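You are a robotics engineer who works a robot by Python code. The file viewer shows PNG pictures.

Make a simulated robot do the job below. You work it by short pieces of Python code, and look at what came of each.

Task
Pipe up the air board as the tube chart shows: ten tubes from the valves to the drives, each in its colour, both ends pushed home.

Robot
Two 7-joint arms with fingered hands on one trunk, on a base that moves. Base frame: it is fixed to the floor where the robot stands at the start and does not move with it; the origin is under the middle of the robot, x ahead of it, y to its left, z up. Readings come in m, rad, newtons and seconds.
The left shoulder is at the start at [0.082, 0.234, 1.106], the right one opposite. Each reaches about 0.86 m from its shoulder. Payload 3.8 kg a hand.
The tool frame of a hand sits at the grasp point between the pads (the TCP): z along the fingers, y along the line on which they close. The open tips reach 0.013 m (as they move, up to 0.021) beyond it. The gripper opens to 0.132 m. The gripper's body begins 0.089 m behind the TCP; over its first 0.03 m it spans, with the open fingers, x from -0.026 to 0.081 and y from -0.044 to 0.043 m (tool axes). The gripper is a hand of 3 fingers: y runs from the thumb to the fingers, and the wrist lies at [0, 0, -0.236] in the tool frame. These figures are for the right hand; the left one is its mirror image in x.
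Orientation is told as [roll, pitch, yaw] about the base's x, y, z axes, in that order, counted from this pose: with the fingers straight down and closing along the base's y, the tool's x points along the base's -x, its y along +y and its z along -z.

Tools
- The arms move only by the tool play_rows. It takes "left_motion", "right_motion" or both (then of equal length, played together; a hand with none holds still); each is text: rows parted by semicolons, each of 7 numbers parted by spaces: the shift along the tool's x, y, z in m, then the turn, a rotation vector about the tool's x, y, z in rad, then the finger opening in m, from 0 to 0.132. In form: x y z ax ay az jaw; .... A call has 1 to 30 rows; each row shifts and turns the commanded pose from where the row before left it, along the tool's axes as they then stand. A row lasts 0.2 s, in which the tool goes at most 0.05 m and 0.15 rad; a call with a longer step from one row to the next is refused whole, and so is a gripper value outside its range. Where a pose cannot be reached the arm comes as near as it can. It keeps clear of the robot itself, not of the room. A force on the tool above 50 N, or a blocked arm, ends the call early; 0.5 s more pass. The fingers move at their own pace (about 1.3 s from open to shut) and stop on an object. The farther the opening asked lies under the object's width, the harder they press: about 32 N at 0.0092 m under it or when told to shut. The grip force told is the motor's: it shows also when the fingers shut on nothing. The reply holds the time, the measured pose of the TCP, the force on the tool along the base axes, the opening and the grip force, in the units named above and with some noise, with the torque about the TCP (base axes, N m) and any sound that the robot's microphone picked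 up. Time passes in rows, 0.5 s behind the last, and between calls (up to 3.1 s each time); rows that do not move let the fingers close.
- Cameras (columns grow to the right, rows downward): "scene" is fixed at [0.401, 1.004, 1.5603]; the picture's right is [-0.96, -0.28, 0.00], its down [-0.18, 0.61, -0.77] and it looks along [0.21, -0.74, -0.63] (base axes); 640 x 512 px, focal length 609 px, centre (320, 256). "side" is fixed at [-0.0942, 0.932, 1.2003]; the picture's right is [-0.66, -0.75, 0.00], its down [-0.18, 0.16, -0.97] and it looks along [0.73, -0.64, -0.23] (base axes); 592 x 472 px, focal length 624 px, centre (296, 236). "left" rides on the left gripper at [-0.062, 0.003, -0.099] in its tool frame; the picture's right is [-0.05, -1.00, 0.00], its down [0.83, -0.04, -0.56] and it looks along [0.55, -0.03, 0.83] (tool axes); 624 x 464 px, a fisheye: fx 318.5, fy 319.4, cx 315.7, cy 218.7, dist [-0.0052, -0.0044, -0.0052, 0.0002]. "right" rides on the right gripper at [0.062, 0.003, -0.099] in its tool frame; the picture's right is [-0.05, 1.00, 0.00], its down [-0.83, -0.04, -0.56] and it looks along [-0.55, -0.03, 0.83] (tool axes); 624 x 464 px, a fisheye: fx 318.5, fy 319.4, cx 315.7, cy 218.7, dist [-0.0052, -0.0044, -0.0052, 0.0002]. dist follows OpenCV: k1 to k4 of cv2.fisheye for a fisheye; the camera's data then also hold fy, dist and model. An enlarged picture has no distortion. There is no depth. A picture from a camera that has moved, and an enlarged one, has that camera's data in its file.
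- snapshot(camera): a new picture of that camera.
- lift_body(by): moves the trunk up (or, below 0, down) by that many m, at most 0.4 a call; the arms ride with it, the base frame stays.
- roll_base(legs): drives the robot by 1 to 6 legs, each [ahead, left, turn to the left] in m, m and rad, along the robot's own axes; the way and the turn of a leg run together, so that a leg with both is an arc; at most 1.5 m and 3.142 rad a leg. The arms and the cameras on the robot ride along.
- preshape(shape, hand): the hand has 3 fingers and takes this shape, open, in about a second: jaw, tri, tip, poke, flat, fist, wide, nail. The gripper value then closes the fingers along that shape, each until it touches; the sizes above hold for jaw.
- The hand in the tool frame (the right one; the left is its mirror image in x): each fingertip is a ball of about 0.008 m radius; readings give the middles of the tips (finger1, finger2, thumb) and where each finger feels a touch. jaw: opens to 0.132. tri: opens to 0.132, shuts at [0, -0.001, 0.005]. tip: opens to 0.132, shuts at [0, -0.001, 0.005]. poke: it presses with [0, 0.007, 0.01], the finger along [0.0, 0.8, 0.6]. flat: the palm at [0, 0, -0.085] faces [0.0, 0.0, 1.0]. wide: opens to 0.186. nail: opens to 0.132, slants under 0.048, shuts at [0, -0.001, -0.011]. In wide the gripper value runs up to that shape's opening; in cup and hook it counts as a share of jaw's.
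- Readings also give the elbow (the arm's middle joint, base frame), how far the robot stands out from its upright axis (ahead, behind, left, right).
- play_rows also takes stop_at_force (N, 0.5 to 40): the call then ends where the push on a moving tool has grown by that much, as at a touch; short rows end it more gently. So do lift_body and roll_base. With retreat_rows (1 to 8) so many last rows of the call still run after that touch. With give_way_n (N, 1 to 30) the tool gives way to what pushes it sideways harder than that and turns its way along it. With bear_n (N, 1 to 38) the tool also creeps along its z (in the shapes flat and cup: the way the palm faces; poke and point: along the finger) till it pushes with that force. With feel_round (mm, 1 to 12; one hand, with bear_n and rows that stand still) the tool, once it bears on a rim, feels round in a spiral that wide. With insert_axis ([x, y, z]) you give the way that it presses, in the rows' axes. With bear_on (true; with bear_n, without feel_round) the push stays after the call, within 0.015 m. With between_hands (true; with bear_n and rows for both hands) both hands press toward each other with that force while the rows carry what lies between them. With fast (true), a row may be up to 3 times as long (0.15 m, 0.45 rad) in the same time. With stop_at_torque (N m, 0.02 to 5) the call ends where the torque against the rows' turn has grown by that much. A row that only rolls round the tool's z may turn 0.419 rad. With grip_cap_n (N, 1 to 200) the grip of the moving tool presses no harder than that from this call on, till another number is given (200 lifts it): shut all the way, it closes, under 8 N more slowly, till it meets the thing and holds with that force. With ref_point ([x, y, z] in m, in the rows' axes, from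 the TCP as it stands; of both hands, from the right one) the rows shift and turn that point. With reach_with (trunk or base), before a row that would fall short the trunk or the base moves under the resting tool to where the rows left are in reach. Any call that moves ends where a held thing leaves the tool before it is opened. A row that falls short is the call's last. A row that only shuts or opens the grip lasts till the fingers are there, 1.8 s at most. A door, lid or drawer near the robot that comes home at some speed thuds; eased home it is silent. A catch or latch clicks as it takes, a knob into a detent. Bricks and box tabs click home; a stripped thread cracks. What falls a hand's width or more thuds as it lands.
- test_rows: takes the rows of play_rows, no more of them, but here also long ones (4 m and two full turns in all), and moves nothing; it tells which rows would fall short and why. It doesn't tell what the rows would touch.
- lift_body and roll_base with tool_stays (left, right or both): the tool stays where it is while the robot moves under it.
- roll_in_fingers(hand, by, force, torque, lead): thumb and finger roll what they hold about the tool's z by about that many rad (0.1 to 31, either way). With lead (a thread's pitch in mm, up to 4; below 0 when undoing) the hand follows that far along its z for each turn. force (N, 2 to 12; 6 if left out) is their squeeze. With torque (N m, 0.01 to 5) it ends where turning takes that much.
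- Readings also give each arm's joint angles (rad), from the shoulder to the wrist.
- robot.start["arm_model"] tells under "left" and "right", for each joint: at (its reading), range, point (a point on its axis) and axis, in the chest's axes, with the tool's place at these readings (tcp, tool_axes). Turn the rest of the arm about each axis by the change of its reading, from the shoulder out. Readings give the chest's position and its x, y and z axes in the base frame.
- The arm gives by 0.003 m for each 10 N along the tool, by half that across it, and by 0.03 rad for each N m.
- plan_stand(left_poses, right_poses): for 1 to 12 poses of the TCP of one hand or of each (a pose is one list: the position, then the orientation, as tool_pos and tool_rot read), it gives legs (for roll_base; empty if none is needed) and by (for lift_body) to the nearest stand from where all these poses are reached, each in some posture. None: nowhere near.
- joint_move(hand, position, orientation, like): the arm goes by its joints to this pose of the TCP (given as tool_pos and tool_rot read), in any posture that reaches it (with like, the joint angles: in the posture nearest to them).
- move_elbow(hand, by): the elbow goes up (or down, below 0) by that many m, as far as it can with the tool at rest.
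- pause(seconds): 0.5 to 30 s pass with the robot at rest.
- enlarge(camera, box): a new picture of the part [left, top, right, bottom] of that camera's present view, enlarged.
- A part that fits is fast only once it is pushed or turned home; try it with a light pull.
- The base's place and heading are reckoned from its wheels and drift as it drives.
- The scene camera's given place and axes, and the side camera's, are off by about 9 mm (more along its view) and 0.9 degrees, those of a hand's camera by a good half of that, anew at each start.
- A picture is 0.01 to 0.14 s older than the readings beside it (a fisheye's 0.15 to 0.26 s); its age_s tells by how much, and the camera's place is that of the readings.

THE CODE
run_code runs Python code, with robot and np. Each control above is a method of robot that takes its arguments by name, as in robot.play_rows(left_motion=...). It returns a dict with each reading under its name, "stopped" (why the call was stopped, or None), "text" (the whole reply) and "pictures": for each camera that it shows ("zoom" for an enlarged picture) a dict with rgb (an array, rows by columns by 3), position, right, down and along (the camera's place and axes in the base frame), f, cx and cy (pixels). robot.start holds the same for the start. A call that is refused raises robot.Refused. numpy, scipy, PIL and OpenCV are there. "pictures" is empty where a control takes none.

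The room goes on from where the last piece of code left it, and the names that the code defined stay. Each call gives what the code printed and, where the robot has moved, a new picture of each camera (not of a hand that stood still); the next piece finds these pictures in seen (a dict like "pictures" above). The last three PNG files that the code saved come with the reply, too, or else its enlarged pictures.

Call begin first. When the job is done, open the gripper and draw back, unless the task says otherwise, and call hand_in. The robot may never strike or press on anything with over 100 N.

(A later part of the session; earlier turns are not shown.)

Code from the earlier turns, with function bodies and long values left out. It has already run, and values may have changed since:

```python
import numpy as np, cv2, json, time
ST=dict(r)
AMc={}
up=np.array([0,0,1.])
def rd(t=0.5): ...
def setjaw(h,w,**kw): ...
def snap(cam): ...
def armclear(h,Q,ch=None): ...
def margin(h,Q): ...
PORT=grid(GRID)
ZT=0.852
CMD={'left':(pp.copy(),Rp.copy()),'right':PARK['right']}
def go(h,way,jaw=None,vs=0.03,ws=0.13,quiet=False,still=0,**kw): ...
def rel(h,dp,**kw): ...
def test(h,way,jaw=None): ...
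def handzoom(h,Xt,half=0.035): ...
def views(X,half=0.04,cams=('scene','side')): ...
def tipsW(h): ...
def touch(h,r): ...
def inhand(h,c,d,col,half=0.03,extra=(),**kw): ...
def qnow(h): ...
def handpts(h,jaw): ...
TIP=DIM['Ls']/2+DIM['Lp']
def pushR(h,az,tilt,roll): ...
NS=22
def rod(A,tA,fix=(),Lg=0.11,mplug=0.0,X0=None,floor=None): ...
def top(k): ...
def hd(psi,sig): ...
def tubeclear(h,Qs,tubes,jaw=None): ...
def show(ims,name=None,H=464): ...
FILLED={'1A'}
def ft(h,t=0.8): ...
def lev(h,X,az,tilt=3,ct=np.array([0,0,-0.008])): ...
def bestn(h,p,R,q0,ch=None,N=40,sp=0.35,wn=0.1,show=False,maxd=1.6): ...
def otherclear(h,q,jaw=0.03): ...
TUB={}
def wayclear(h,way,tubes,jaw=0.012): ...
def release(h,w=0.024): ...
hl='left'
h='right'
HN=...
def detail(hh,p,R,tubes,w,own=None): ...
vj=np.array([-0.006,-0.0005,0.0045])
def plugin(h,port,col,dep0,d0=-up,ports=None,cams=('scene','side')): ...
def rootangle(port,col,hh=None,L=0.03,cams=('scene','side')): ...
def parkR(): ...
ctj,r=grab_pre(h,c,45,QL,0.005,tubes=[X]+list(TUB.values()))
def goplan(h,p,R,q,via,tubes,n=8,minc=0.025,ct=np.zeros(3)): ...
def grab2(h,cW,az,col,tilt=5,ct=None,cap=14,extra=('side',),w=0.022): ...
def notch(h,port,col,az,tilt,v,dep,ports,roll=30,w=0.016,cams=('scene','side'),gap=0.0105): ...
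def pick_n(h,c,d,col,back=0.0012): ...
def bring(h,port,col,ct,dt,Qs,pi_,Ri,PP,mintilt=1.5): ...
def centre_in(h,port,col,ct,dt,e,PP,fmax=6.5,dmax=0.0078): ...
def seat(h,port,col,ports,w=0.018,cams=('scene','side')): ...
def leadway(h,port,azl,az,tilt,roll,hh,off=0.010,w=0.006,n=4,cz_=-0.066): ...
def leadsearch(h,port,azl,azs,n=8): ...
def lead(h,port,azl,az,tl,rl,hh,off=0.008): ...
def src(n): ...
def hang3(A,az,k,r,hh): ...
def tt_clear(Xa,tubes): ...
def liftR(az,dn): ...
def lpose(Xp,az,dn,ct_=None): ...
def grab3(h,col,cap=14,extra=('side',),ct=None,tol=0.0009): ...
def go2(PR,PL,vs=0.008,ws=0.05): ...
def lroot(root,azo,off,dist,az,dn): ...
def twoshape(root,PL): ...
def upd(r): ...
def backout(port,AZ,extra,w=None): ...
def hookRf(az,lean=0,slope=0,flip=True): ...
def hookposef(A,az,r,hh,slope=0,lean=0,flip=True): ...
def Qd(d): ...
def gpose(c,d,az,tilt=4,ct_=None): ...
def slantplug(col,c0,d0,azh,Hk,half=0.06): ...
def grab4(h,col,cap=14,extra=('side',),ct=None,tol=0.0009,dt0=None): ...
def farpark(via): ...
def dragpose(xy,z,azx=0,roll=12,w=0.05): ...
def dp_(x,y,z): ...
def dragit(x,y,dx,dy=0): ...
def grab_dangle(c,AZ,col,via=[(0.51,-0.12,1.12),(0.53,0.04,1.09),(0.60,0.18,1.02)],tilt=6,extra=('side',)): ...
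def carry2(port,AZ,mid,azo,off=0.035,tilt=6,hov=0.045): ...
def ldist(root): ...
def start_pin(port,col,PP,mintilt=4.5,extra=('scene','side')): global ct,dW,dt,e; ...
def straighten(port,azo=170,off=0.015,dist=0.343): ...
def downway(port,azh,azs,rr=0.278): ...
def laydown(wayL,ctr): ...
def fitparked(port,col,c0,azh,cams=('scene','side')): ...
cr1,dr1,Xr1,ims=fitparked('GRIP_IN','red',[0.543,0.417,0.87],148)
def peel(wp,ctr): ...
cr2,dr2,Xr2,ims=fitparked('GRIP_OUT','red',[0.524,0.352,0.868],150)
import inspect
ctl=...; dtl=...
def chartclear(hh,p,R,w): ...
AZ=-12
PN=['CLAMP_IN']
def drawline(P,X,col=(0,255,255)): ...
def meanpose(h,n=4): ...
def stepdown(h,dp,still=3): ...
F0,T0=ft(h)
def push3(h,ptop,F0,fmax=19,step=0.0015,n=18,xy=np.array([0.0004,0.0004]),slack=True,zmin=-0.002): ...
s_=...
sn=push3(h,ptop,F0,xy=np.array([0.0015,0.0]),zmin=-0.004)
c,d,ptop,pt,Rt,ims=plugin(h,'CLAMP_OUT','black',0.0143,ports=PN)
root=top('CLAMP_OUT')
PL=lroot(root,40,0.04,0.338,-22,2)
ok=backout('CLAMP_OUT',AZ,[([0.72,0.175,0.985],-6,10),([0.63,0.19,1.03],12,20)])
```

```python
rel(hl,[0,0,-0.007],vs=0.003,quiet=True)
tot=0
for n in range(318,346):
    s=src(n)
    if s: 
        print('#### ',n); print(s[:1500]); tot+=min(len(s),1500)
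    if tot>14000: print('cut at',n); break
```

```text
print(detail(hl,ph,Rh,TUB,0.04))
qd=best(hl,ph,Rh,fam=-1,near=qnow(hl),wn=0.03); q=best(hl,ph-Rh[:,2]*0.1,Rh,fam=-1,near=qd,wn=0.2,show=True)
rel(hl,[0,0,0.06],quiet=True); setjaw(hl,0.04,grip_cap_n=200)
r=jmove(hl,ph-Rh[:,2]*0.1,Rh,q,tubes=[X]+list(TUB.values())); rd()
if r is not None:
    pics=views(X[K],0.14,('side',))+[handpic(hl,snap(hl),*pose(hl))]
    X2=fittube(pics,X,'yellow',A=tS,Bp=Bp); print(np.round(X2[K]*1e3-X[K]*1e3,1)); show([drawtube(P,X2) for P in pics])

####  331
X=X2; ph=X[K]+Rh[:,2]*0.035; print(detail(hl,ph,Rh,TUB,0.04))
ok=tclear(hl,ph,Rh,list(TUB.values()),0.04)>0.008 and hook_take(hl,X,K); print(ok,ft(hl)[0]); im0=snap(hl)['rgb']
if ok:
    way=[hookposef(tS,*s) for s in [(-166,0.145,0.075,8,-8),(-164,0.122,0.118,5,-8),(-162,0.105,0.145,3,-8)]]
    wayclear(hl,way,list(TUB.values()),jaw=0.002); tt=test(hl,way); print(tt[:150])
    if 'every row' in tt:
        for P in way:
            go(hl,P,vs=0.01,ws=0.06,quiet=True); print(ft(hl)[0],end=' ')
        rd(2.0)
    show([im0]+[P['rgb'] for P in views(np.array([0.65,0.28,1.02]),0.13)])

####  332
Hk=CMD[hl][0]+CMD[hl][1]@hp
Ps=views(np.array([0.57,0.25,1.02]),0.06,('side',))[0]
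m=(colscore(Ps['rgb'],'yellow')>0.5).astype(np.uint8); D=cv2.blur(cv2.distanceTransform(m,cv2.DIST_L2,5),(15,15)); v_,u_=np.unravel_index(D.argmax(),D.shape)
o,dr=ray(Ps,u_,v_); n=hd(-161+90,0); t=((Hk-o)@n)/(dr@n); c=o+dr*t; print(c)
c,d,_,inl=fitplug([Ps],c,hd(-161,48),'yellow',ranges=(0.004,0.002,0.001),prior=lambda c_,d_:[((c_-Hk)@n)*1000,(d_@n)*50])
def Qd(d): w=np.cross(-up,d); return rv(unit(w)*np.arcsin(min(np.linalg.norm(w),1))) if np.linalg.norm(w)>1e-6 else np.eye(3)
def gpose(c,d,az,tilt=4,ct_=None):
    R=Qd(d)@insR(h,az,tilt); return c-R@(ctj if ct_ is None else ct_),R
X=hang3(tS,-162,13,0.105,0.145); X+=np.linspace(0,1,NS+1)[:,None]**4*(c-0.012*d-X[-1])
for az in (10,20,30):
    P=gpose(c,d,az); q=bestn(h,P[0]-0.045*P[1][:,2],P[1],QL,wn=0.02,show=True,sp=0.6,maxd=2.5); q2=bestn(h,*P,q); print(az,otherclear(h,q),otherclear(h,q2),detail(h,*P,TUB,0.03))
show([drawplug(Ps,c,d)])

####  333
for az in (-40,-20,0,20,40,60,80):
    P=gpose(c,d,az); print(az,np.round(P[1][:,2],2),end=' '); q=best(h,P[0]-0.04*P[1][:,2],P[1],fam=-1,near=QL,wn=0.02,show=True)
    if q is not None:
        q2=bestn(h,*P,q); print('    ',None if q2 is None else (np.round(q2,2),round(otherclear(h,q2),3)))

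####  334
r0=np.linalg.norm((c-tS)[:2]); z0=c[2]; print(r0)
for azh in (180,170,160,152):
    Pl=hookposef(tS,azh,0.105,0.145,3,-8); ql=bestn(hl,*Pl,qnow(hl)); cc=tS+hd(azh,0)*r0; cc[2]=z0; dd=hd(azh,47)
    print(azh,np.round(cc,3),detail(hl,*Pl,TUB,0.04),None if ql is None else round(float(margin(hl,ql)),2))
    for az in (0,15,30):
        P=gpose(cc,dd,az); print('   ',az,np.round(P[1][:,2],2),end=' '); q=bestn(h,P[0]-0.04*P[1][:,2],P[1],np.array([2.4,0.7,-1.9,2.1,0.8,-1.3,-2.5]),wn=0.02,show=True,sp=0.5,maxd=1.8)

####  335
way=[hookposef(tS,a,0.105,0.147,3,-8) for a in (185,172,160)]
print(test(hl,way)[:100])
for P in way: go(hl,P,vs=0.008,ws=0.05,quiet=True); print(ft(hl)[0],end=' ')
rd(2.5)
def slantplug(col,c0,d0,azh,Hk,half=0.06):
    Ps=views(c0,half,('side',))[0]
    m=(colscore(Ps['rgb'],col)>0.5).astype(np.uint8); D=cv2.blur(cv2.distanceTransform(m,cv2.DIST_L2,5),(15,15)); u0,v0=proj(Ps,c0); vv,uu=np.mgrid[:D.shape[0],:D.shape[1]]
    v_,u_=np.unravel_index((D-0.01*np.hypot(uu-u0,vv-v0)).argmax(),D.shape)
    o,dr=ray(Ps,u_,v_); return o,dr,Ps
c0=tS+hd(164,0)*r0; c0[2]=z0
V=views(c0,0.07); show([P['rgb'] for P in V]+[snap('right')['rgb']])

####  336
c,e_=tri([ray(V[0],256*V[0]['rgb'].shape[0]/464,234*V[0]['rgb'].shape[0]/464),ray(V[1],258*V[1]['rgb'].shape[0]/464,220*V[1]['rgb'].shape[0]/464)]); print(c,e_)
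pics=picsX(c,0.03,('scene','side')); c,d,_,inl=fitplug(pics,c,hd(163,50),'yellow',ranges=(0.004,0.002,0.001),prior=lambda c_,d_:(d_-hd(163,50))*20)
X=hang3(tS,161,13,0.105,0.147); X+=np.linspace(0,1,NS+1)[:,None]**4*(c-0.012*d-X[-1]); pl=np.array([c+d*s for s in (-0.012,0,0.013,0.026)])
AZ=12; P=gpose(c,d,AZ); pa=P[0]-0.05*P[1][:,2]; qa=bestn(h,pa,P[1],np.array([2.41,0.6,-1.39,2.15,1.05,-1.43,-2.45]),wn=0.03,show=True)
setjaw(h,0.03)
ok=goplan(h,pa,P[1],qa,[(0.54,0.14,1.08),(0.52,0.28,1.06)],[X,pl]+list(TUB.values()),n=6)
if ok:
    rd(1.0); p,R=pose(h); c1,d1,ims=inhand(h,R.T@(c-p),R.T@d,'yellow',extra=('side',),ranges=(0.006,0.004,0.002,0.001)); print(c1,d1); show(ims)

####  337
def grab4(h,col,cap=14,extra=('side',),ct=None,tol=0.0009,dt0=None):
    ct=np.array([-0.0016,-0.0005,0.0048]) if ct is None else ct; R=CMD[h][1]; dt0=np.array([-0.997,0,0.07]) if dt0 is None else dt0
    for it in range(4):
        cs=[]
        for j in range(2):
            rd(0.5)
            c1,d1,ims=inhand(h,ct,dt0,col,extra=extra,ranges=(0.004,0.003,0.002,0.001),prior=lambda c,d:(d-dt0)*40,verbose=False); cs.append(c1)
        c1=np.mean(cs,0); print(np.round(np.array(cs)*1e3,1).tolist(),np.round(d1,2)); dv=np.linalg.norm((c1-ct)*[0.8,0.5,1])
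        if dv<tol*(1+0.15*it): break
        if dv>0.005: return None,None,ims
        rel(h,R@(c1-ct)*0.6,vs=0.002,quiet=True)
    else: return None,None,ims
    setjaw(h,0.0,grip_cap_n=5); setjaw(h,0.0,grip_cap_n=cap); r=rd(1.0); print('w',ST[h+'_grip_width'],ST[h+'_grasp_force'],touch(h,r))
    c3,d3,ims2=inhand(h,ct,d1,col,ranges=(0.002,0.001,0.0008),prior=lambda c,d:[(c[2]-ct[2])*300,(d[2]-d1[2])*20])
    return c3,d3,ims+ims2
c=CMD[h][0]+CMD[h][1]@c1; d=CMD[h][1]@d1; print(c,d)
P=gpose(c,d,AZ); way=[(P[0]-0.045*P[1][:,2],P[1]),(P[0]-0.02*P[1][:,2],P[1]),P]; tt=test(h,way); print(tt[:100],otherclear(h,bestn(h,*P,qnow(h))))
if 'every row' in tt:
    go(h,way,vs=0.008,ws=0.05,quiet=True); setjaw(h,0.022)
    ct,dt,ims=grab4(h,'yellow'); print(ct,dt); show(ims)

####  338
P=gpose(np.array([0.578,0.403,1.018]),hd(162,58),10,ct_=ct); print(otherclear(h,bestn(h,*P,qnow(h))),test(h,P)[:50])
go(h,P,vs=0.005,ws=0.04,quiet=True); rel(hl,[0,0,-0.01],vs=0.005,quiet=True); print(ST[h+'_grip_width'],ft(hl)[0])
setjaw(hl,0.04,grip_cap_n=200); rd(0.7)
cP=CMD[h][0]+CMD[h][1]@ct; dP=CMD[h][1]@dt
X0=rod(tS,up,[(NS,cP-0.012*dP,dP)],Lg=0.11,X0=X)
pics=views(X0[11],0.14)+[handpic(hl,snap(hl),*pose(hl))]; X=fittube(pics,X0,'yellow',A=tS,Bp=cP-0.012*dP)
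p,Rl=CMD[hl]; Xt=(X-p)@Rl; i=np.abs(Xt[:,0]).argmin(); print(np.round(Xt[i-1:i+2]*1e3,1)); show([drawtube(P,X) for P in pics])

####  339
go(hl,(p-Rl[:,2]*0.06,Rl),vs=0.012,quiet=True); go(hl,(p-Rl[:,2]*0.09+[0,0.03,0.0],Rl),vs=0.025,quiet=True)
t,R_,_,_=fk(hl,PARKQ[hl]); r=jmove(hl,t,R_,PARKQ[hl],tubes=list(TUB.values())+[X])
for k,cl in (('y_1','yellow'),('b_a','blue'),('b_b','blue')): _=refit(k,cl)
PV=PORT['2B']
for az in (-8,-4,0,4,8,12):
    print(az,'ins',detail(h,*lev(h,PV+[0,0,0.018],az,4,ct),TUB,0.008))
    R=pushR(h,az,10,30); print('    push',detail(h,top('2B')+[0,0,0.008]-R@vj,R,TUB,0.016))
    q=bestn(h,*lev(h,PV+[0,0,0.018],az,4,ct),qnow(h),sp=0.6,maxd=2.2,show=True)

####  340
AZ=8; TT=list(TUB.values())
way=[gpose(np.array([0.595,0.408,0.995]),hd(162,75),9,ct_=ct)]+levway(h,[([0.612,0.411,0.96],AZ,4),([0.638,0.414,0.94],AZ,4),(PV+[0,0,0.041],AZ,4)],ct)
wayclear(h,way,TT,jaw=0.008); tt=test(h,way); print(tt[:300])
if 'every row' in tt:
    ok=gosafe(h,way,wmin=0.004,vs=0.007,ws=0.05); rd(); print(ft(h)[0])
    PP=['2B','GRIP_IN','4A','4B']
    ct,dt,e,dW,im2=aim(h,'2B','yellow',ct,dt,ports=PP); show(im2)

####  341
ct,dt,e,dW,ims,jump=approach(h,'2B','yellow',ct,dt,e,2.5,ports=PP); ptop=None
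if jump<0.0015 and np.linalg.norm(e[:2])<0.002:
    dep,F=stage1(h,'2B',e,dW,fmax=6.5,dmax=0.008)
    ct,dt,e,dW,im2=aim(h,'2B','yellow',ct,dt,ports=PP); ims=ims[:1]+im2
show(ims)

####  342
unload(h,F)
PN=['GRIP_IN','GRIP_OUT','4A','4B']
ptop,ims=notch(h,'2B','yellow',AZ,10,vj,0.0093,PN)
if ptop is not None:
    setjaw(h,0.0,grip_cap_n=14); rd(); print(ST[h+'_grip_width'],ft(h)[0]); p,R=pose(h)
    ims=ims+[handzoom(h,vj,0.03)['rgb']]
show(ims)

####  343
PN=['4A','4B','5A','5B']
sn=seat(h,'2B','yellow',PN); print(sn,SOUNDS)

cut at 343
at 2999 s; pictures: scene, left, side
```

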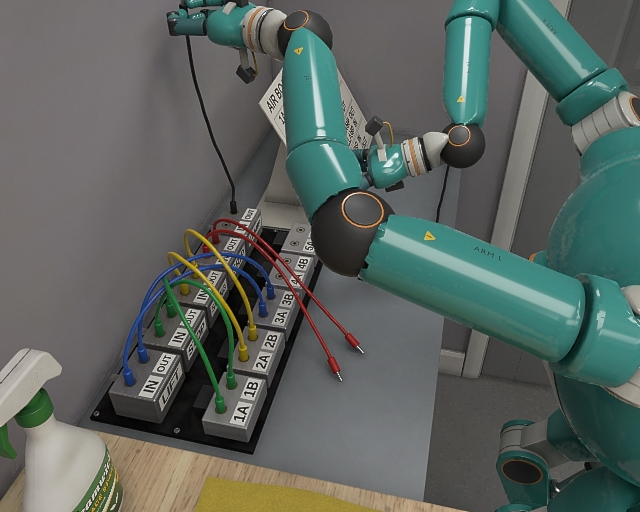

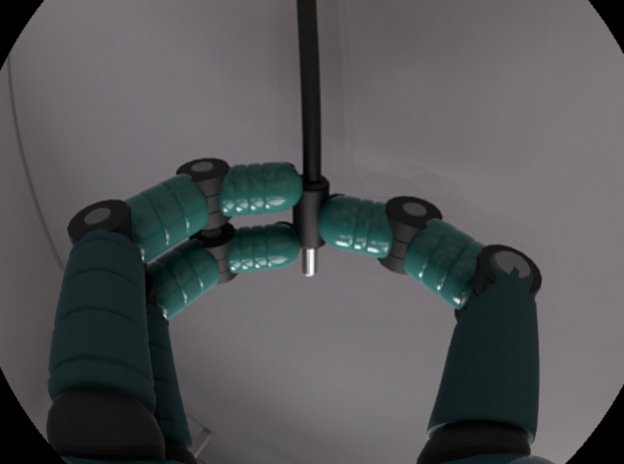

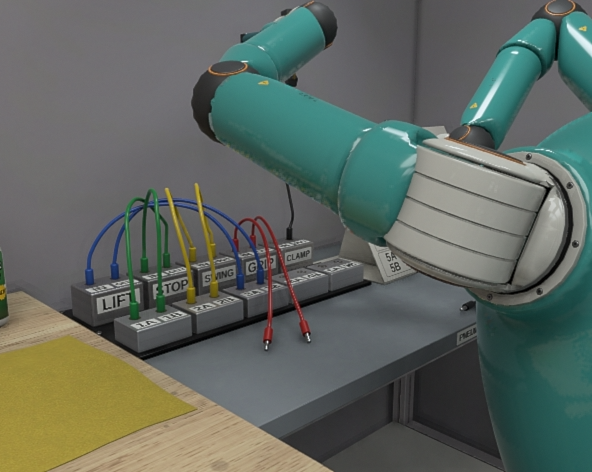

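```python
tK=top('CLAMP_OUT'); T_={k:TUB[k] for k in ('r_2','b_b')}
print('r parked radius',np.linalg.norm((cr1-top('GRIP_IN'))[:2]),np.linalg.norm((cr2-top('GRIP_OUT'))[:2]),dr1,dr2)
for az in (25,35,45,55):
    PV=PORT['4A']; Pi=lev(h,PV+[0,0,0.018],az,5,ctj); q=bestn(h,*Pi,np.array([2.3,0.9,-1.9,2.0,0.3,-1.3,-2.3]),sp=0.6,maxd=2.2,wn=0.02)
    R=pushR(h,az,10,30)
    print(az,'ins',detail(h,*Pi,T_,0.008),chartclear(h,*Pi,0.008),None if q is None else (np.round(q,2),round(float(margin(h,q)),2),np.round(armclear(h,q)[0],3))); print('    push',detail(h,top('4A')+[0,0,0.008]-R@vj,R,T_,0.016))
for azh in (150,156,162):
    cc=tK+hd(azh,0)*0.305; cc[2]=0.866; dd=hd(azh,28); print(azh,np.round(cc,3))
    for az in (0,15,30,45):
        P=gpose(cc,dd,az); q=bestn(h,*P,np.array([2.4,0.7,-1.9,1.8,0.8,-1.3,-2.3]),wn=0.02,sp=0.6,maxd=2.2,N=80)
        print('   ',az,np.round(P[1][:,2],2),detail(h,*P,T_,0.022),None if q is None else (np.round(q,2),round(float(margin(h,q)),2),np.round(armclear(h,q)[0],3)))
```

```text
r parked radius 0.296368792238503 0.3044773478855373 [-0.6141  0.6368 -0.4663] [-0.7875  0.4088 -0.4613]
25 ins r_2 Tkn 15 | b_b Tmid 29 | valves F2mid -2 chart F2base 101 chartleg F2kn 145 valves F2mid -2 (array([ 2.17,  0.74, -2.21,  2.16, -0.3 , -1.45, -2.33]), 0.35, np.float64(0.039))
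    push r_2 Tmid 13 | b_b Ttip 26 | valves Tmid 12
35 ins r_2 Tmid 19 | b_b Ttip 32 | valves F2mid -2 chart p3 82 chartleg F2kn 138 valves F2mid -2 (array([ 2.09,  0.89, -2.16,  2.15, -0.54, -1.2 , -2.35]), 0.37, np.float64(0.039))
    push r_2 F1tip 13 | b_b Ttip 28 | valves Tmid 12
45 ins r_2 Tmid 23 | b_b Ttip 33 | valves F2mid -2 chart p1 60 chartleg p3 122 valves F2mid -2 (array([ 1.99,  1.03, -2.05,  2.09, -0.77, -0.9 , -2.3 ]), 0.42, np.float64(0.039))
    push r_2 F1tip 12 | b_b Ttip 31 | valves Tmid 12
55 ins r_2 Tmid 27 | b_b Ttip 35 | valves F2mid -2 chart p1 35 chartleg p1 101 valves F2mid -2 (array([ 1.96,  1.09, -2.02,  1.99, -1.11, -0.69, -2.04]), 0.52, np.float64(0.039))
    push r_2 F1tip 11 | b_b Ttip 33 | valves Tmid 12
150 [0.537 0.292 0.866]
    0 [ 0.55  0.26 -0.8 ] r_2 Tmid 19 | b_b Ttip 114 | table F2tip -7 (array([ 2.37,  0.75, -1.9 ,  2.33,  0.85, -1.08, -1.97]), 0.19, np.float64(0.112))
    15 [ 0.59  0.48 -0.66] r_2 Ttip 27 | b_b Ttip 117 | table F2mid -11 (array([ 2.19,  0.9 , -1.92,  2.44,  0.39, -1.05, -1.89]), 0.07, np.float64(0.131))
    30 [ 0.58  0.66 -0.47] r_2 Ttip 31 | b_b Ttip 120 | table F2mid -19 (array([ 2.4 ,  0.77, -2.4 ,  2.44, -0.31, -1.03, -1.28]), 0.07, np.float64(0.087))
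    45 [ 0.53  0.8  -0.26] r_2 Ttip 35 | b_b F1tip 117 | table F2kn -28 (array([ 2.18,  0.89, -2.39,  2.35, -0.79, -1.05, -1.22]), 0.16, np.float64(0.036))
156 [0.523 0.264 0.866]
    0 [ 0.5   0.22 -0.84] r_2 Tmid 47 | b_b Tmid 133 | table F2tip -5 (array([ 2.41,  0.82, -1.93,  2.38,  0.94, -1.05, -2.09]), 0.13, np.float64(0.109))
    15 [ 0.53  0.45 -0.72] r_2 Tmid 57 | b_b Ttip 137 | table F2tip -9 (array([ 2.54,  0.83, -2.27,  2.48,  0.32, -0.84, -1.66]), 0.03, np.float64(0.132))
    30 [ 0.52  0.65 -0.55] r_2 Ttip 61 | b_b Ttip 140 | table F2mid -16 None
    45 [ 0.48  0.81 -0.35] r_2 Ttip 66 | b_b F1tip 141 | table F2mid -23 (array([ 2.24,  1.02, -2.45,  2.41, -0.83, -0.88, -1.23]), 0.1, np.float64(0.057))
162 [0.511 0.234 0.866]
    0 [ 0.46  0.17 -0.87] r_2 Tmid 77 | b_b Tmid 153 | table F2tip -4 (array([ 2.4 ,  0.9 , -1.91,  2.43,  1.03, -1.07, -2.26]), 0.08, np.float64(0.109))
    15 [ 0.48  0.41 -0.77] r_2 Tmid 86 | b_b Ttip 159 | table F2tip -8 None
    30 [ 0.47  0.63 -0.62] r_2 Ttip 92 | b_b Ttip 162 | table F2mid -13 None
    45 [ 0.42  0.8  -0.43] r_2 Ttip 96 | b_b F1tip 165 | table F2mid -21 (array([ 2.3 ,  1.17, -2.48,  2.45, -0.87, -0.66, -1.27]), 0.07, np.float64(0.077))
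at 2999 s; pictures: none, as the robot has not moved
```

```python
ctg=np.array([-0.003,-0.0005,0.0055])
def tableclear(hh,p,R,w):
    H=handpts(hh,w); X=p+H[:,:3]@R.T; D=X[:,2]-H[:,3]-ZT; i=np.argsort(D)[:2]; return ' '.join('%s %.1f'%(HN[j],D[j]*1e3) for j in i)
print(AMc[h]['lo'],AMc[h]['hi'])
for azh in (146,152,158):
    cc=tK+hd(azh,0)*0.303; cc[2]=0.866; dd=hd(azh,28); print(azh,np.round(cc,3))
    for daz in (-15,-5,5,15):
        az=azh-180+daz; P=gpose(cc,dd,az,ct_=ctg); q=bestn(h,*P,np.array([2.4,0.7,-1.7,2.0,1.3,-1.2,-2.3]),wn=0.02,sp=0.6,maxd=2.2,N=80)
        print('   ',az,np.round(P[1][:,2],2),tableclear(h,*P,0.02),'|',detail(h,*P,{'r_2':TUB['r_2']},0.022).split('|')[0],None if q is None else (np.round(q,2),round(float(margin(h,q)),2),np.round(armclear(h,q)[0],3)))
for nm,cc,dd in (('r2',cr2,dr2),('r1',cr1,dr1)):
    azh=np.degrees(np.arctan2(dd[1],dd[0])); print(nm,np.round(cc,3),azh)
    for daz in (-5,5,15):
        az=azh-180+daz; P=gpose(cc,dd,az,ct_=ctg); q=bestn(h,*P,np.array([2.4,0.7,-1.7,2.0,1.3,-1.2,-2.3]),wn=0.02,sp=0.6,maxd=2.2,N=80)
        print('   ',round(az),np.round(P[1][:,2],2),tableclear(h,*P,0.02),'|',detail(h,*P,{k:TUB[k] for k in ('r_1','r_2','b_b') if k!='r_'+nm[1]},0.022),None if q is None else (np.round(q,2),round(float(margin(h,q)),2),np.round(armclear(h,q)[0],3)))
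```

```text
[-1.1519 -0.4014 -2.5656  0.0349 -2.8623 -2.0071 -3.002 ] [2.9671 2.5656 2.5656 2.5133 2.8623 2.0071 3.002 ]
146 [0.55  0.309 0.866]
    -49 [ 0.18 -0.43 -0.88] Ttip 3.6 F2tip 7.1 | r_2 Tmid 3  (array([ 2.44,  0.26, -1.87,  1.47,  1.87, -1.51, -2.49]), 0.5, np.float64(0.081))
    -39 [ 0.29 -0.3  -0.91] F2tip 4.3 Ttip 6.3 | r_2 Tmid -4  (array([ 2.34,  0.4 , -1.72,  1.68,  1.62, -1.5 , -2.36]), 0.5, np.float64(0.113))
    -29 [ 0.38 -0.15 -0.91] F2tip 1.3 Ttip 9.1 | r_2 Tmid -10  (array([ 2.38,  0.49, -1.76,  1.87,  1.5 , -1.35, -2.26]), 0.58, np.float64(0.124))
    -19 [ 0.47 -0.   -0.88] F2tip -1.6 F2mid 8.0 | r_2 Tmid -11  (array([ 2.39,  0.57, -1.79,  2.03,  1.3 , -1.24, -2.15]), 0.48, np.float64(0.121))
152 [0.534 0.282 0.866]
    -43 [ 0.22 -0.41 -0.88] Ttip 3.6 F2tip 7.1 | r_2 Tkn -0  (array([ 2.47,  0.36, -1.87,  1.68,  1.81, -1.45, -2.47]), 0.5, np.float64(0.094))
    -33 [ 0.32 -0.27 -0.91] F2tip 4.3 Ttip 6.3 | r_2 Tkn 11  (array([ 2.37,  0.49, -1.75,  1.87,  1.59, -1.45, -2.37]), 0.56, np.float64(0.125))
    -23 [ 0.4  -0.11 -0.91] F2tip 1.3 Ttip 9.1 | r_2 Tmid 17  (array([ 2.4 ,  0.58, -1.78,  2.04,  1.44, -1.31, -2.28]), 0.48, np.float64(0.12))
    -13 [ 0.47  0.04 -0.88] F2tip -1.6 F2mid 8.0 | r_2 Tmid 21  (array([ 2.4 ,  0.67, -1.83,  2.19,  1.23, -1.18, -2.17]), 0.33, np.float64(0.112))
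158 [0.521 0.253 0.866]
    -37 [ 0.27 -0.39 -0.88] Ttip 3.6 F2tip 7.1 | r_2 Tkn 28  (array([ 2.42,  0.47, -1.81,  1.87,  1.69, -1.49, -2.45]), 0.52, np.float64(0.118))
    -27 [ 0.34 -0.23 -0.91] F2tip 4.3 Ttip 6.3 | r_2 Tkn 38  (array([ 2.38,  0.59, -1.77,  2.04,  1.53, -1.41, -2.38]), 0.48, np.float64(0.12))
    -17 [ 0.41 -0.07 -0.91] F2tip 1.3 Ttip 9.1 | r_2 Tmid 49  (array([ 2.42,  0.68, -1.82,  2.19,  1.37, -1.25, -2.31]), 0.33, np.float64(0.111))
    -7 [ 0.46  0.09 -0.88] F2tip -1.6 F2mid 8.0 | r_2 Tmid 53  (array([ 2.34,  0.8 , -1.8 ,  2.32,  1.15, -1.2 , -2.26]), 0.19, np.float64(0.107))
r2 [0.52  0.358 0.866] 152.56787172188515
    -32 [ 0.31 -0.26 -0.91] F2tip 3.9 Ttip 5.9 | r_1 Tmid 5 | b_b cam 118 | table F2tip 4 (array([ 2.39,  0.27, -1.7 ,  1.64,  1.65, -1.48, -2.39]), 0.53, np.float64(0.087))
    -22 [ 0.39 -0.11 -0.91] F2tip 1.0 Ttip 8.6 | r_1 Tmid 11 | b_b cam 125 | table F2tip 1 (array([ 2.4 ,  0.37, -1.71,  1.83,  1.5 , -1.35, -2.29]), 0.57, np.float64(0.103))
    -12 [ 0.46  0.05 -0.89] F2tip -1.9 F1tip 7.7 | r_1 Tmid 17 | b_b cam 131 | table F2tip -2 (array([ 2.38,  0.46, -1.72,  2.  ,  1.3 , -1.25, -2.17]), 0.51, np.float64(0.101))
r1 [0.535 0.414 0.866] 133.95958109810564
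    -51 [ 0.22 -0.35 -0.91] F2tip 4.1 Ttip 6.1 | r_2 F1tip 28 | b_b cam 122 | table F2tip 4 (array([ 2.39,  0.02, -1.71,  1.16,  1.79, -1.59, -2.33]), 0.42, np.float64(0.046))
    -41 [ 0.34 -0.23 -0.91] F2tip 1.1 Ttip 8.8 | r_2 F1mid 24 | b_b cam 129 | table F2tip 1 (array([ 2.4 ,  0.13, -1.69,  1.41,  1.65, -1.47, -2.19]), 0.53, np.float64(0.061))
    -31 [ 0.45 -0.1  -0.88] F2tip -1.8 F2mid 7.8 | r_2 F1mid 19 | b_b cam 135 | table F2tip -2 (array([ 2.4 ,  0.21, -1.7 ,  1.62,  1.47, -1.37, -2.04]), 0.56, np.float64(0.074))
at 2999 s; pictures: none, as the robot has not moved
```

```python
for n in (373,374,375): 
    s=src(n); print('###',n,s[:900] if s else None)
ok=farpark([(0.56,0.08,1.08),(0.51,-0.12,1.12)])
T_={k:TUB[k] for k in ('r_1','r_2','b_b')}
wayL=[lpose(tK+hd(157,0)*r_+[0,0,hh],az,dn) for r_,hh,az,dn in ((0.06,0.335,-5,10),(0.135,0.295,30,30),(0.205,0.225,70,55),(0.26,0.125,110,80),(0.285,0.04,135,100),(0.292,-0.03,147,112),(0.295,-0.062,150,116))]
print(test(hl,wayL)[:200]); wayclear(hl,wayL,list(T_.values()),jaw=0.008); q=qnow(hl)
for P in wayL:
    q=bestn(hl,*P,q,show=True); print('     ',np.round(P[0],3),detail(hl,*P,T_,0.022),round(tubeclear(hl,[q],list(T_.values())),3),otherclear(hl,q))
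```

```text
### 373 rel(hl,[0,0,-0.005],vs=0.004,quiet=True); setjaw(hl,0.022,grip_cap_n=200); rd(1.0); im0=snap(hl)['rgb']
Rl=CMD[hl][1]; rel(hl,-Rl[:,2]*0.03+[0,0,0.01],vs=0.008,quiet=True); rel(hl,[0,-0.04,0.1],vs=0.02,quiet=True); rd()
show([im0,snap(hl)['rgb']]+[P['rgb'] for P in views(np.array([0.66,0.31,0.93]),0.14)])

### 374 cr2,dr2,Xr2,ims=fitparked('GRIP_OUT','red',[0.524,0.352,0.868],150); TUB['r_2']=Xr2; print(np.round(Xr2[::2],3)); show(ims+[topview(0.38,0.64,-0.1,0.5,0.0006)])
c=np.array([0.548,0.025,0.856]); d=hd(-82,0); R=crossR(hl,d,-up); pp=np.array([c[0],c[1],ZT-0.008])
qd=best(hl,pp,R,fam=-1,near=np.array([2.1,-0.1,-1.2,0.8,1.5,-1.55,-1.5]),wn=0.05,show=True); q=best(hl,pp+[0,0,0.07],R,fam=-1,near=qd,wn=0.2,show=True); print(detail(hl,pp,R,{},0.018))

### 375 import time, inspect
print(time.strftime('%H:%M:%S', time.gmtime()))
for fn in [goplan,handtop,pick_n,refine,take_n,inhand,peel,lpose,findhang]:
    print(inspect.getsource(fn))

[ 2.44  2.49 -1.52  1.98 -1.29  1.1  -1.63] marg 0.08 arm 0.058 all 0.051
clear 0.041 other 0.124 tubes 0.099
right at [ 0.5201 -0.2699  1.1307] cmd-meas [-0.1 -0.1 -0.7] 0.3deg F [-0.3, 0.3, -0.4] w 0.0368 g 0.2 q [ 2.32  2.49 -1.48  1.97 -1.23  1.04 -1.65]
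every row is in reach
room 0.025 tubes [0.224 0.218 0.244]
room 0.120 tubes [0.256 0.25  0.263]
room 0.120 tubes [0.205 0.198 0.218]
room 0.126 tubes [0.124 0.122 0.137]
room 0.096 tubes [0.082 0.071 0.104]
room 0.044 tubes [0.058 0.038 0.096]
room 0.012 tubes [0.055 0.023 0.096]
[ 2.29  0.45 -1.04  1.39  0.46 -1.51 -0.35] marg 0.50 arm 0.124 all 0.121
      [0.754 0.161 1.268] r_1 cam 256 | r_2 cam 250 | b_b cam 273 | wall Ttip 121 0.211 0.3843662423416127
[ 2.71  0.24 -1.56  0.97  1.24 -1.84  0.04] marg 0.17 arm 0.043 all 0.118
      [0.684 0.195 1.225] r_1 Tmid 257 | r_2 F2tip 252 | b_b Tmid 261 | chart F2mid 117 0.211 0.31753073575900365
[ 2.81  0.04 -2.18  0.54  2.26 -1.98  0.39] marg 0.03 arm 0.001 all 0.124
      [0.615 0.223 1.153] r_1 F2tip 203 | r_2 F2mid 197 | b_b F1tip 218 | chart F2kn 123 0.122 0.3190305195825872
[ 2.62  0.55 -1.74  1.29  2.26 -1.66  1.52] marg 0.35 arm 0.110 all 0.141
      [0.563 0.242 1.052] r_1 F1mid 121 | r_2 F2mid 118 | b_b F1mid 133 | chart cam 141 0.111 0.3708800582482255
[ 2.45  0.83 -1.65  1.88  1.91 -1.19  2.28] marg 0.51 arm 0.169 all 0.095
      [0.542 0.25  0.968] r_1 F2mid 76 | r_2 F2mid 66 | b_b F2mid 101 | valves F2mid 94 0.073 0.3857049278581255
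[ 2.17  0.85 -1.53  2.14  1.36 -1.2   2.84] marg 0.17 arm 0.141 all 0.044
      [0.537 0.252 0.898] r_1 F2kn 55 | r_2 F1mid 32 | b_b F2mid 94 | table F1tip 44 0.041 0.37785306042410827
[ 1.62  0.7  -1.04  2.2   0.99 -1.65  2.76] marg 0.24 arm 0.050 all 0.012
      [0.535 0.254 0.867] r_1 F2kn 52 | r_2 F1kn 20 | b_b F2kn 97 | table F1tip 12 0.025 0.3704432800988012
at 3009 s; pictures: scene, right, side
```

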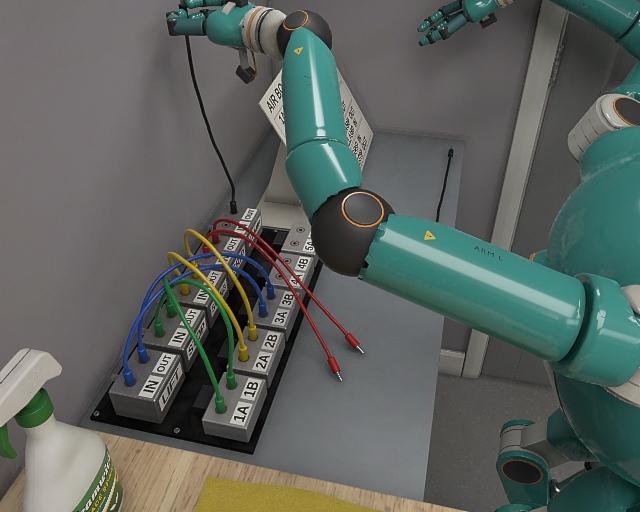

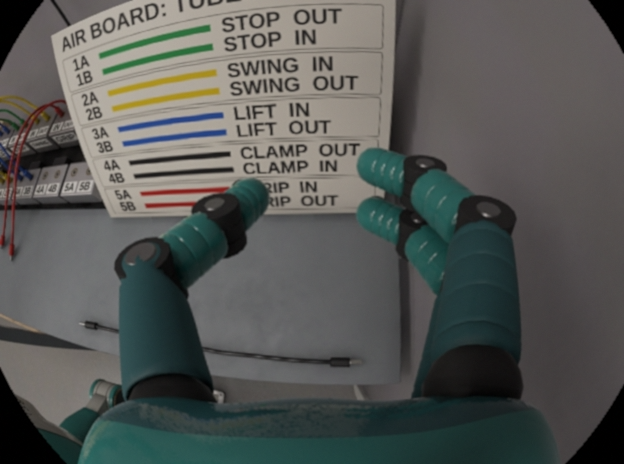

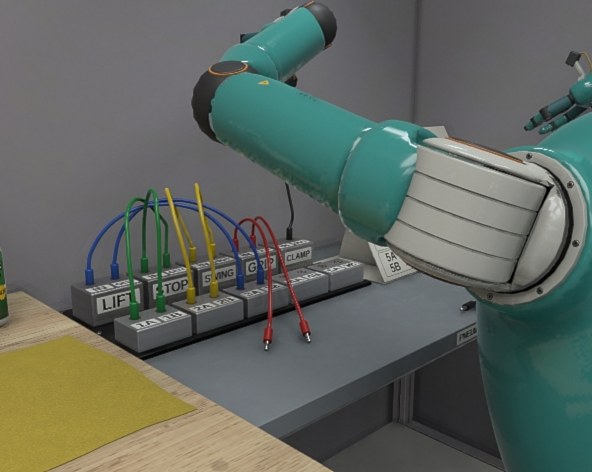

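```python
wayL=[lpose(tK+hd(157,0)*r_+[0,0,hh],az,dn) for r_,hh,az,dn in ((0.06,0.335,-12,10),(0.135,0.29,12,32),(0.205,0.215,48,60),(0.26,0.125,95,82),(0.285,0.04,125,100),(0.292,-0.03,138,110),(0.296,-0.064,142,113))]
print(test(hl,wayL)[:200]); wayclear(hl,wayL,list(T_.values()),jaw=0.008); q=qnow(hl); Y=None
for P in wayL:
    q=bestn(hl,*P,q,show=True); Xr=P[0]+P[1]@(ctl-0.012*dtl)
    Y=rod(tK,up,[(NS,Xr,P[1]@dtl)],X0=twoshape(tK,P) if Y is None else Y,floor=0.856)
    print('     ',np.round(P[0],3),detail(hl,*P,T_,0.022),round(tubeclear(hl,[q],list(T_.values())),3),'dist %.3f'%np.linalg.norm(Xr-tK),'ymin %.3f'%Y[:,1].min(),'tip z %.3f'%(P[0]+P[1]@(ctl+TIP*dtl))[2])
```

```text
every row is in reach
room 0.025 tubes [0.224 0.218 0.244]
room 0.118 tubes [0.249 0.245 0.254]
room 0.124 tubes [0.2   0.196 0.212]
room 0.133 tubes [0.125 0.123 0.14 ]
room 0.095 tubes [0.08  0.07  0.104]
room 0.045 tubes [0.056 0.036 0.09 ]
room 0.010 tubes [0.054 0.019 0.09 ]
[ 2.22  0.5  -0.96  1.47  0.47 -1.42 -0.43] marg 0.59 arm 0.140 all 0.117
      [0.754 0.16  1.268] r_1 cam 250 | r_2 cam 245 | b_b cam 264 | wall Tmid 116 0.211 dist 0.329 ymin 0.140 tip z 1.296
[ 2.65  0.47 -1.43  1.33  1.19 -1.69 -0.03] marg 0.31 arm 0.091 all 0.123
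      [0.684 0.192 1.22 ] r_1 Tmid 248 | r_2 Tmid 247 | b_b Tmid 251 | chart F2mid 122 0.211 dist 0.313 ymin 0.140 tip z 1.248
[ 2.73  0.35 -1.67  1.04  1.87 -1.85  0.39] marg 0.16 arm 0.063 all 0.132
      [0.616 0.221 1.142] r_1 F1tip 200 | r_2 F1tip 196 | b_b Ttip 212 | chart F2mid 131 0.172 dist 0.295 ymin 0.138 tip z 1.164
[ 2.59  0.58 -1.67  1.36  2.18 -1.64  1.32] marg 0.37 arm 0.118 all 0.155
      [0.564 0.241 1.052] r_1 F1mid 122 | r_2 F1mid 120 | b_b F1mid 136 | chart F2kn 154 0.117 dist 0.283 ymin 0.118 tip z 1.064
[ 2.46  0.84 -1.67  1.87  1.95 -1.17  2.08] marg 0.51 arm 0.170 all 0.093
      [0.542 0.249 0.968] r_1 F1mid 75 | r_2 F1mid 65 | b_b F2kn 101 | valves F2mid 93 0.071 dist 0.278 ymin 0.129 tip z 0.971
[ 2.28  0.87 -1.66  2.11  1.48 -1.04  2.62] marg 0.38 arm 0.154 all 0.045
      [0.537 0.252 0.898] r_1 F1kn 53 | r_2 F1mid 31 | b_b F2kn 87 | table F1tip 45 0.038 dist 0.283 ymin 0.140 tip z 0.897
[ 1.86  0.82 -1.3   2.17  1.18 -1.36  2.7 ] marg 0.30 arm 0.127 all 0.010
      [0.534 0.253 0.864] r_1 F2kn 51 | r_2 F1kn 16 | b_b F2kn 91 | table F1tip 10 0.022 dist 0.291 ymin 0.140 tip z 0.861
at 3009 s; pictures: scene, side
```

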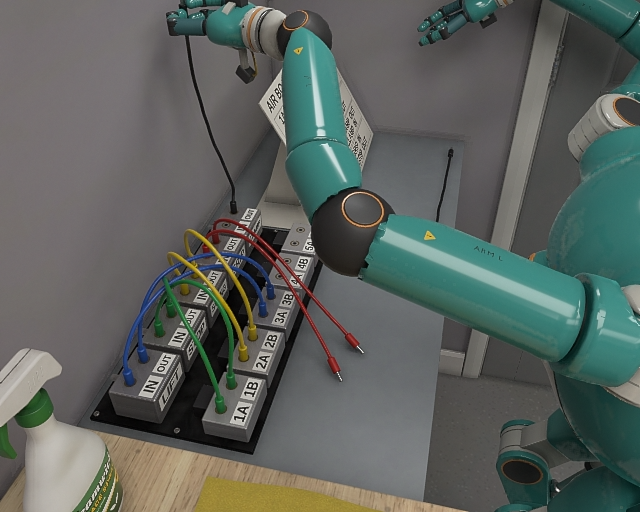

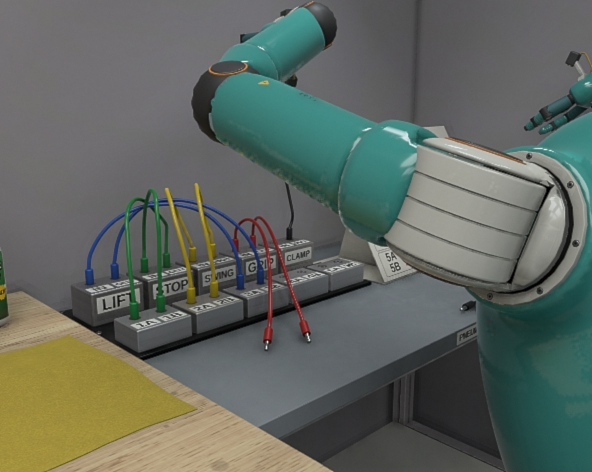

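```python
r=rd(); print(ST['left_fingertips'],touch(hl,r))
c_,d_,im0=inhand(hl,ctl,dtl,'black',ranges=(0.002,0.001,0.0008),prior=lambda c,d:[(c[2]+0.0085)*300,d[2]*30]); print(c_,d_)
ims=[]
if np.linalg.norm(c_-ctl)<0.003:
  for P in wayL:
    r=go(hl,P,vs=0.009,ws=0.06,quiet=True); F,T=ft(hl,0.5); print(F,ST['left_grip_width']); ims.append(views(np.array([0.67,0.22,0.99]),0.16,('side',))[0]['rgb'])
    if r['stopped'] or np.linalg.norm(F)>2 or ST[hl+'_grip_width']<0.003: break
show(im0+ims[3:])
```

```text
[[-0.0122, 0.01, -0.0109], [0.0117, 0.0101, -0.0111], [-0.0003, -0.0122, -0.012]] [[-0.0101, 0.005, -0.007], [0.0107, 0.0054, -0.0077], [-0.0001, -0.0054, -0.0079]]
plug black [ 0.0008 -0.0013 -0.0067] [ 0.9999 -0.0166 -0.0021] inl 27 / 35 
[ 0.0008 -0.0013 -0.0067] [ 0.9999 -0.0166 -0.0021]
[-0.16  0.35  0.28] 0.0046
[-0.22 -0.1  -0.2 ] 0.0046
[ 0.2   0.32 -0.73] 0.0046
[-0.26  0.04 -0.21] 0.0046
[-0.39  0.18 -0.2 ] 0.0045
[-0.17  0.31 -0.2 ] 0.0044
[-0.01 -0.27 -0.11] 0.0045
at 3032 s; pictures: scene, left, side, v0294.png
```

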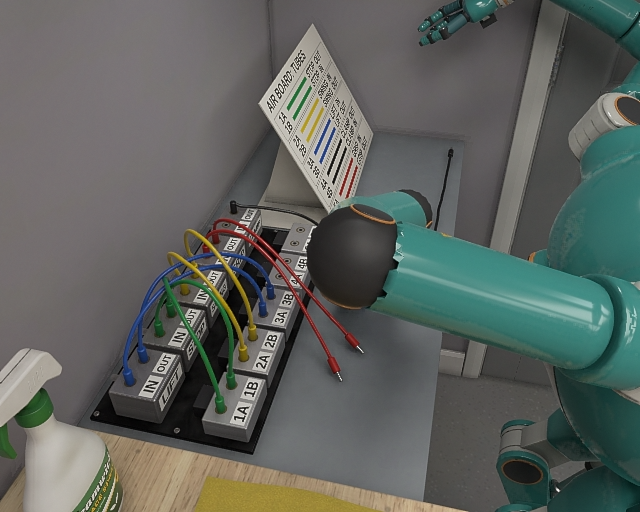

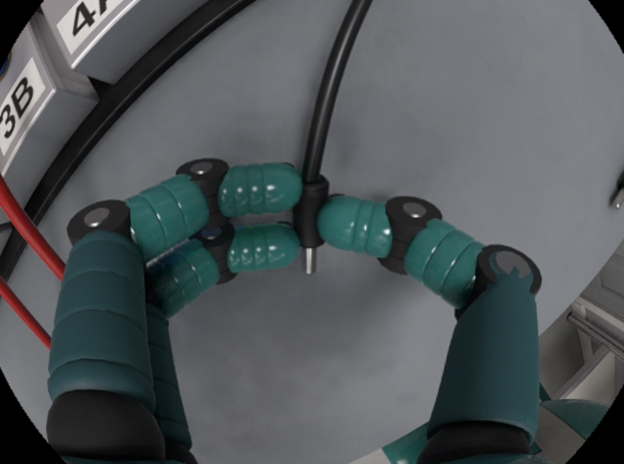

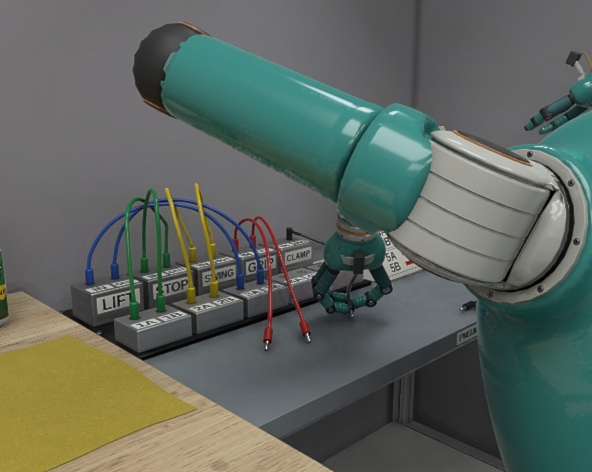

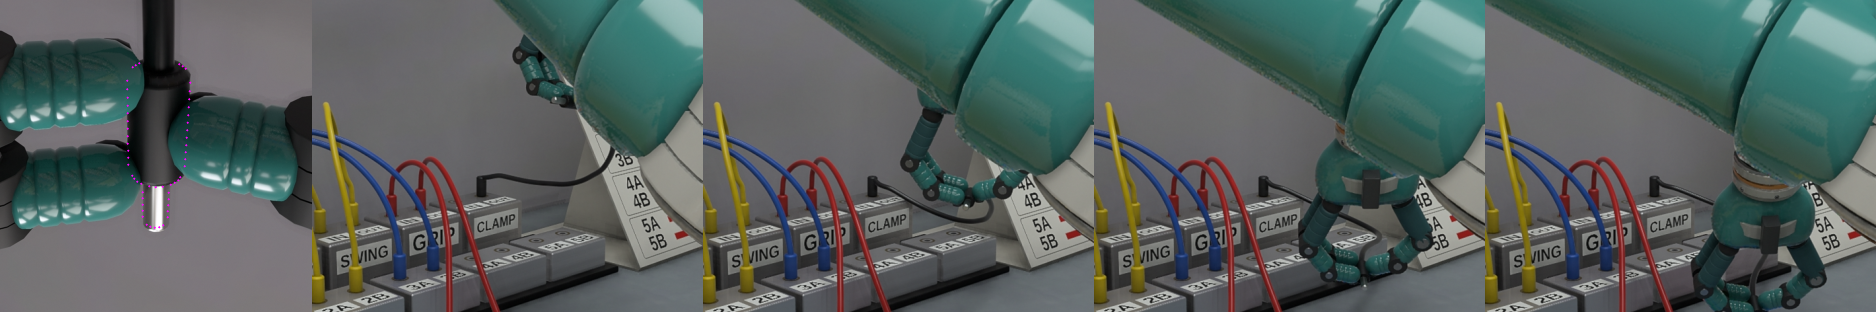

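```python
show([P['rgb'] for P in views(tK+[-0.01,0,0.0],0.04)]+[P['rgb'] for P in views(tK+[-0.09,0.03,-0.01],0.13)]); print(ft(hl))
```

```text
(array([-0.09, -0.16, -0.17]), array([ 0.02,  0.04, -0.01]))
at 3033 s; pictures: scene, side, v0295.png
```

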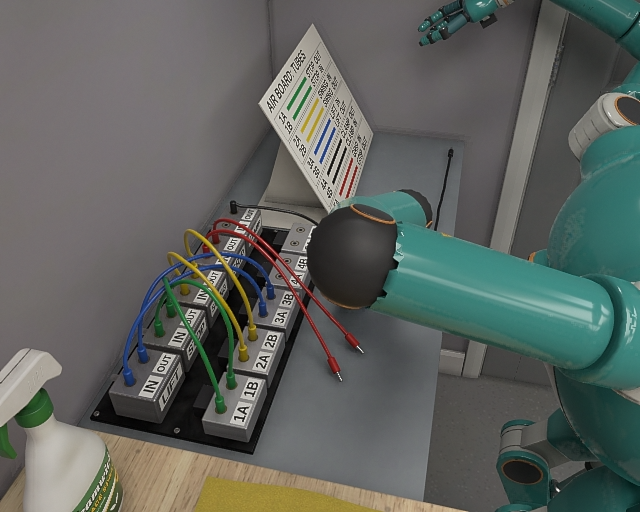

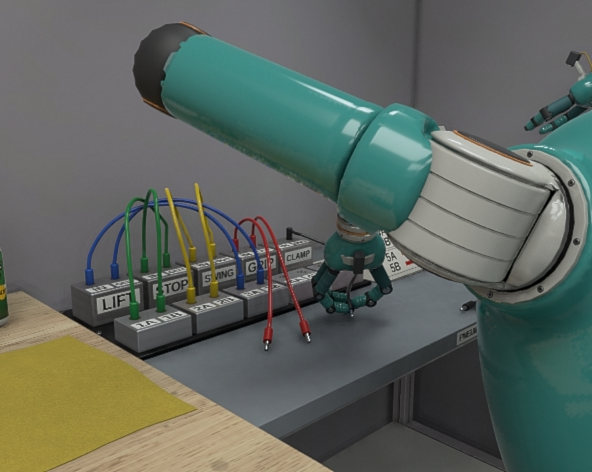

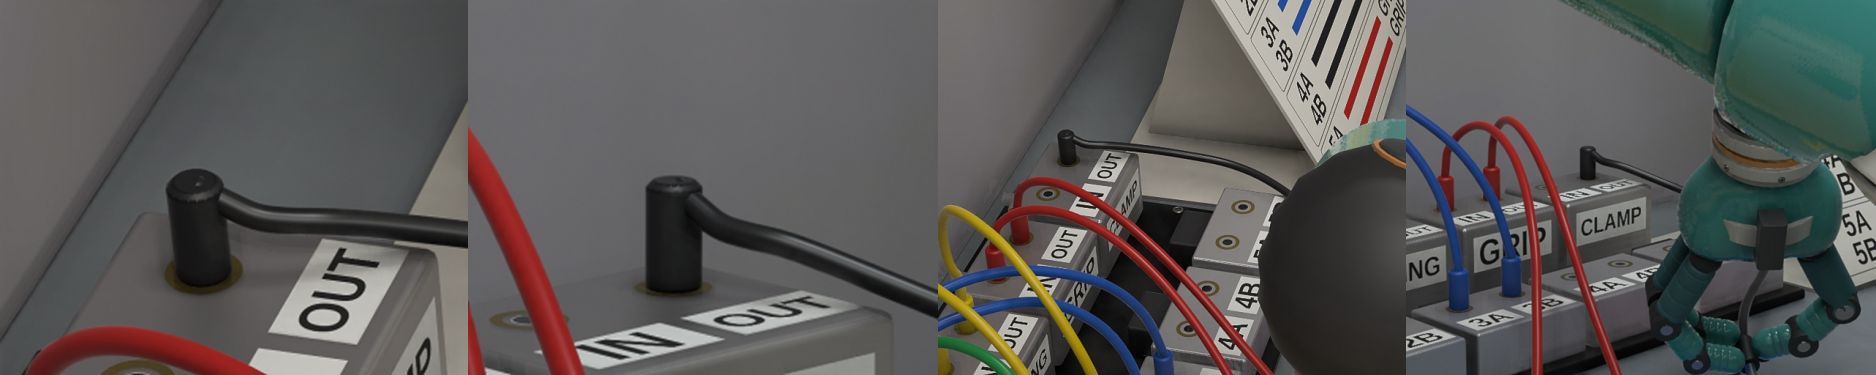

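```python
rel(hl,[0,0,-0.005],vs=0.004,quiet=True); setjaw(hl,0.022,grip_cap_n=200); rd(1.0); im0=snap(hl)['rgb']
Rl=CMD[hl][1]; print(ft(hl)[0])
show([im0]+[P['rgb'] for P in views(np.array([0.66,0.2,0.9]),0.14)])
```

```text
[ 0.05 -0.02 -0.11]
at 3037 s; pictures: scene, left, side, v0296.png
```

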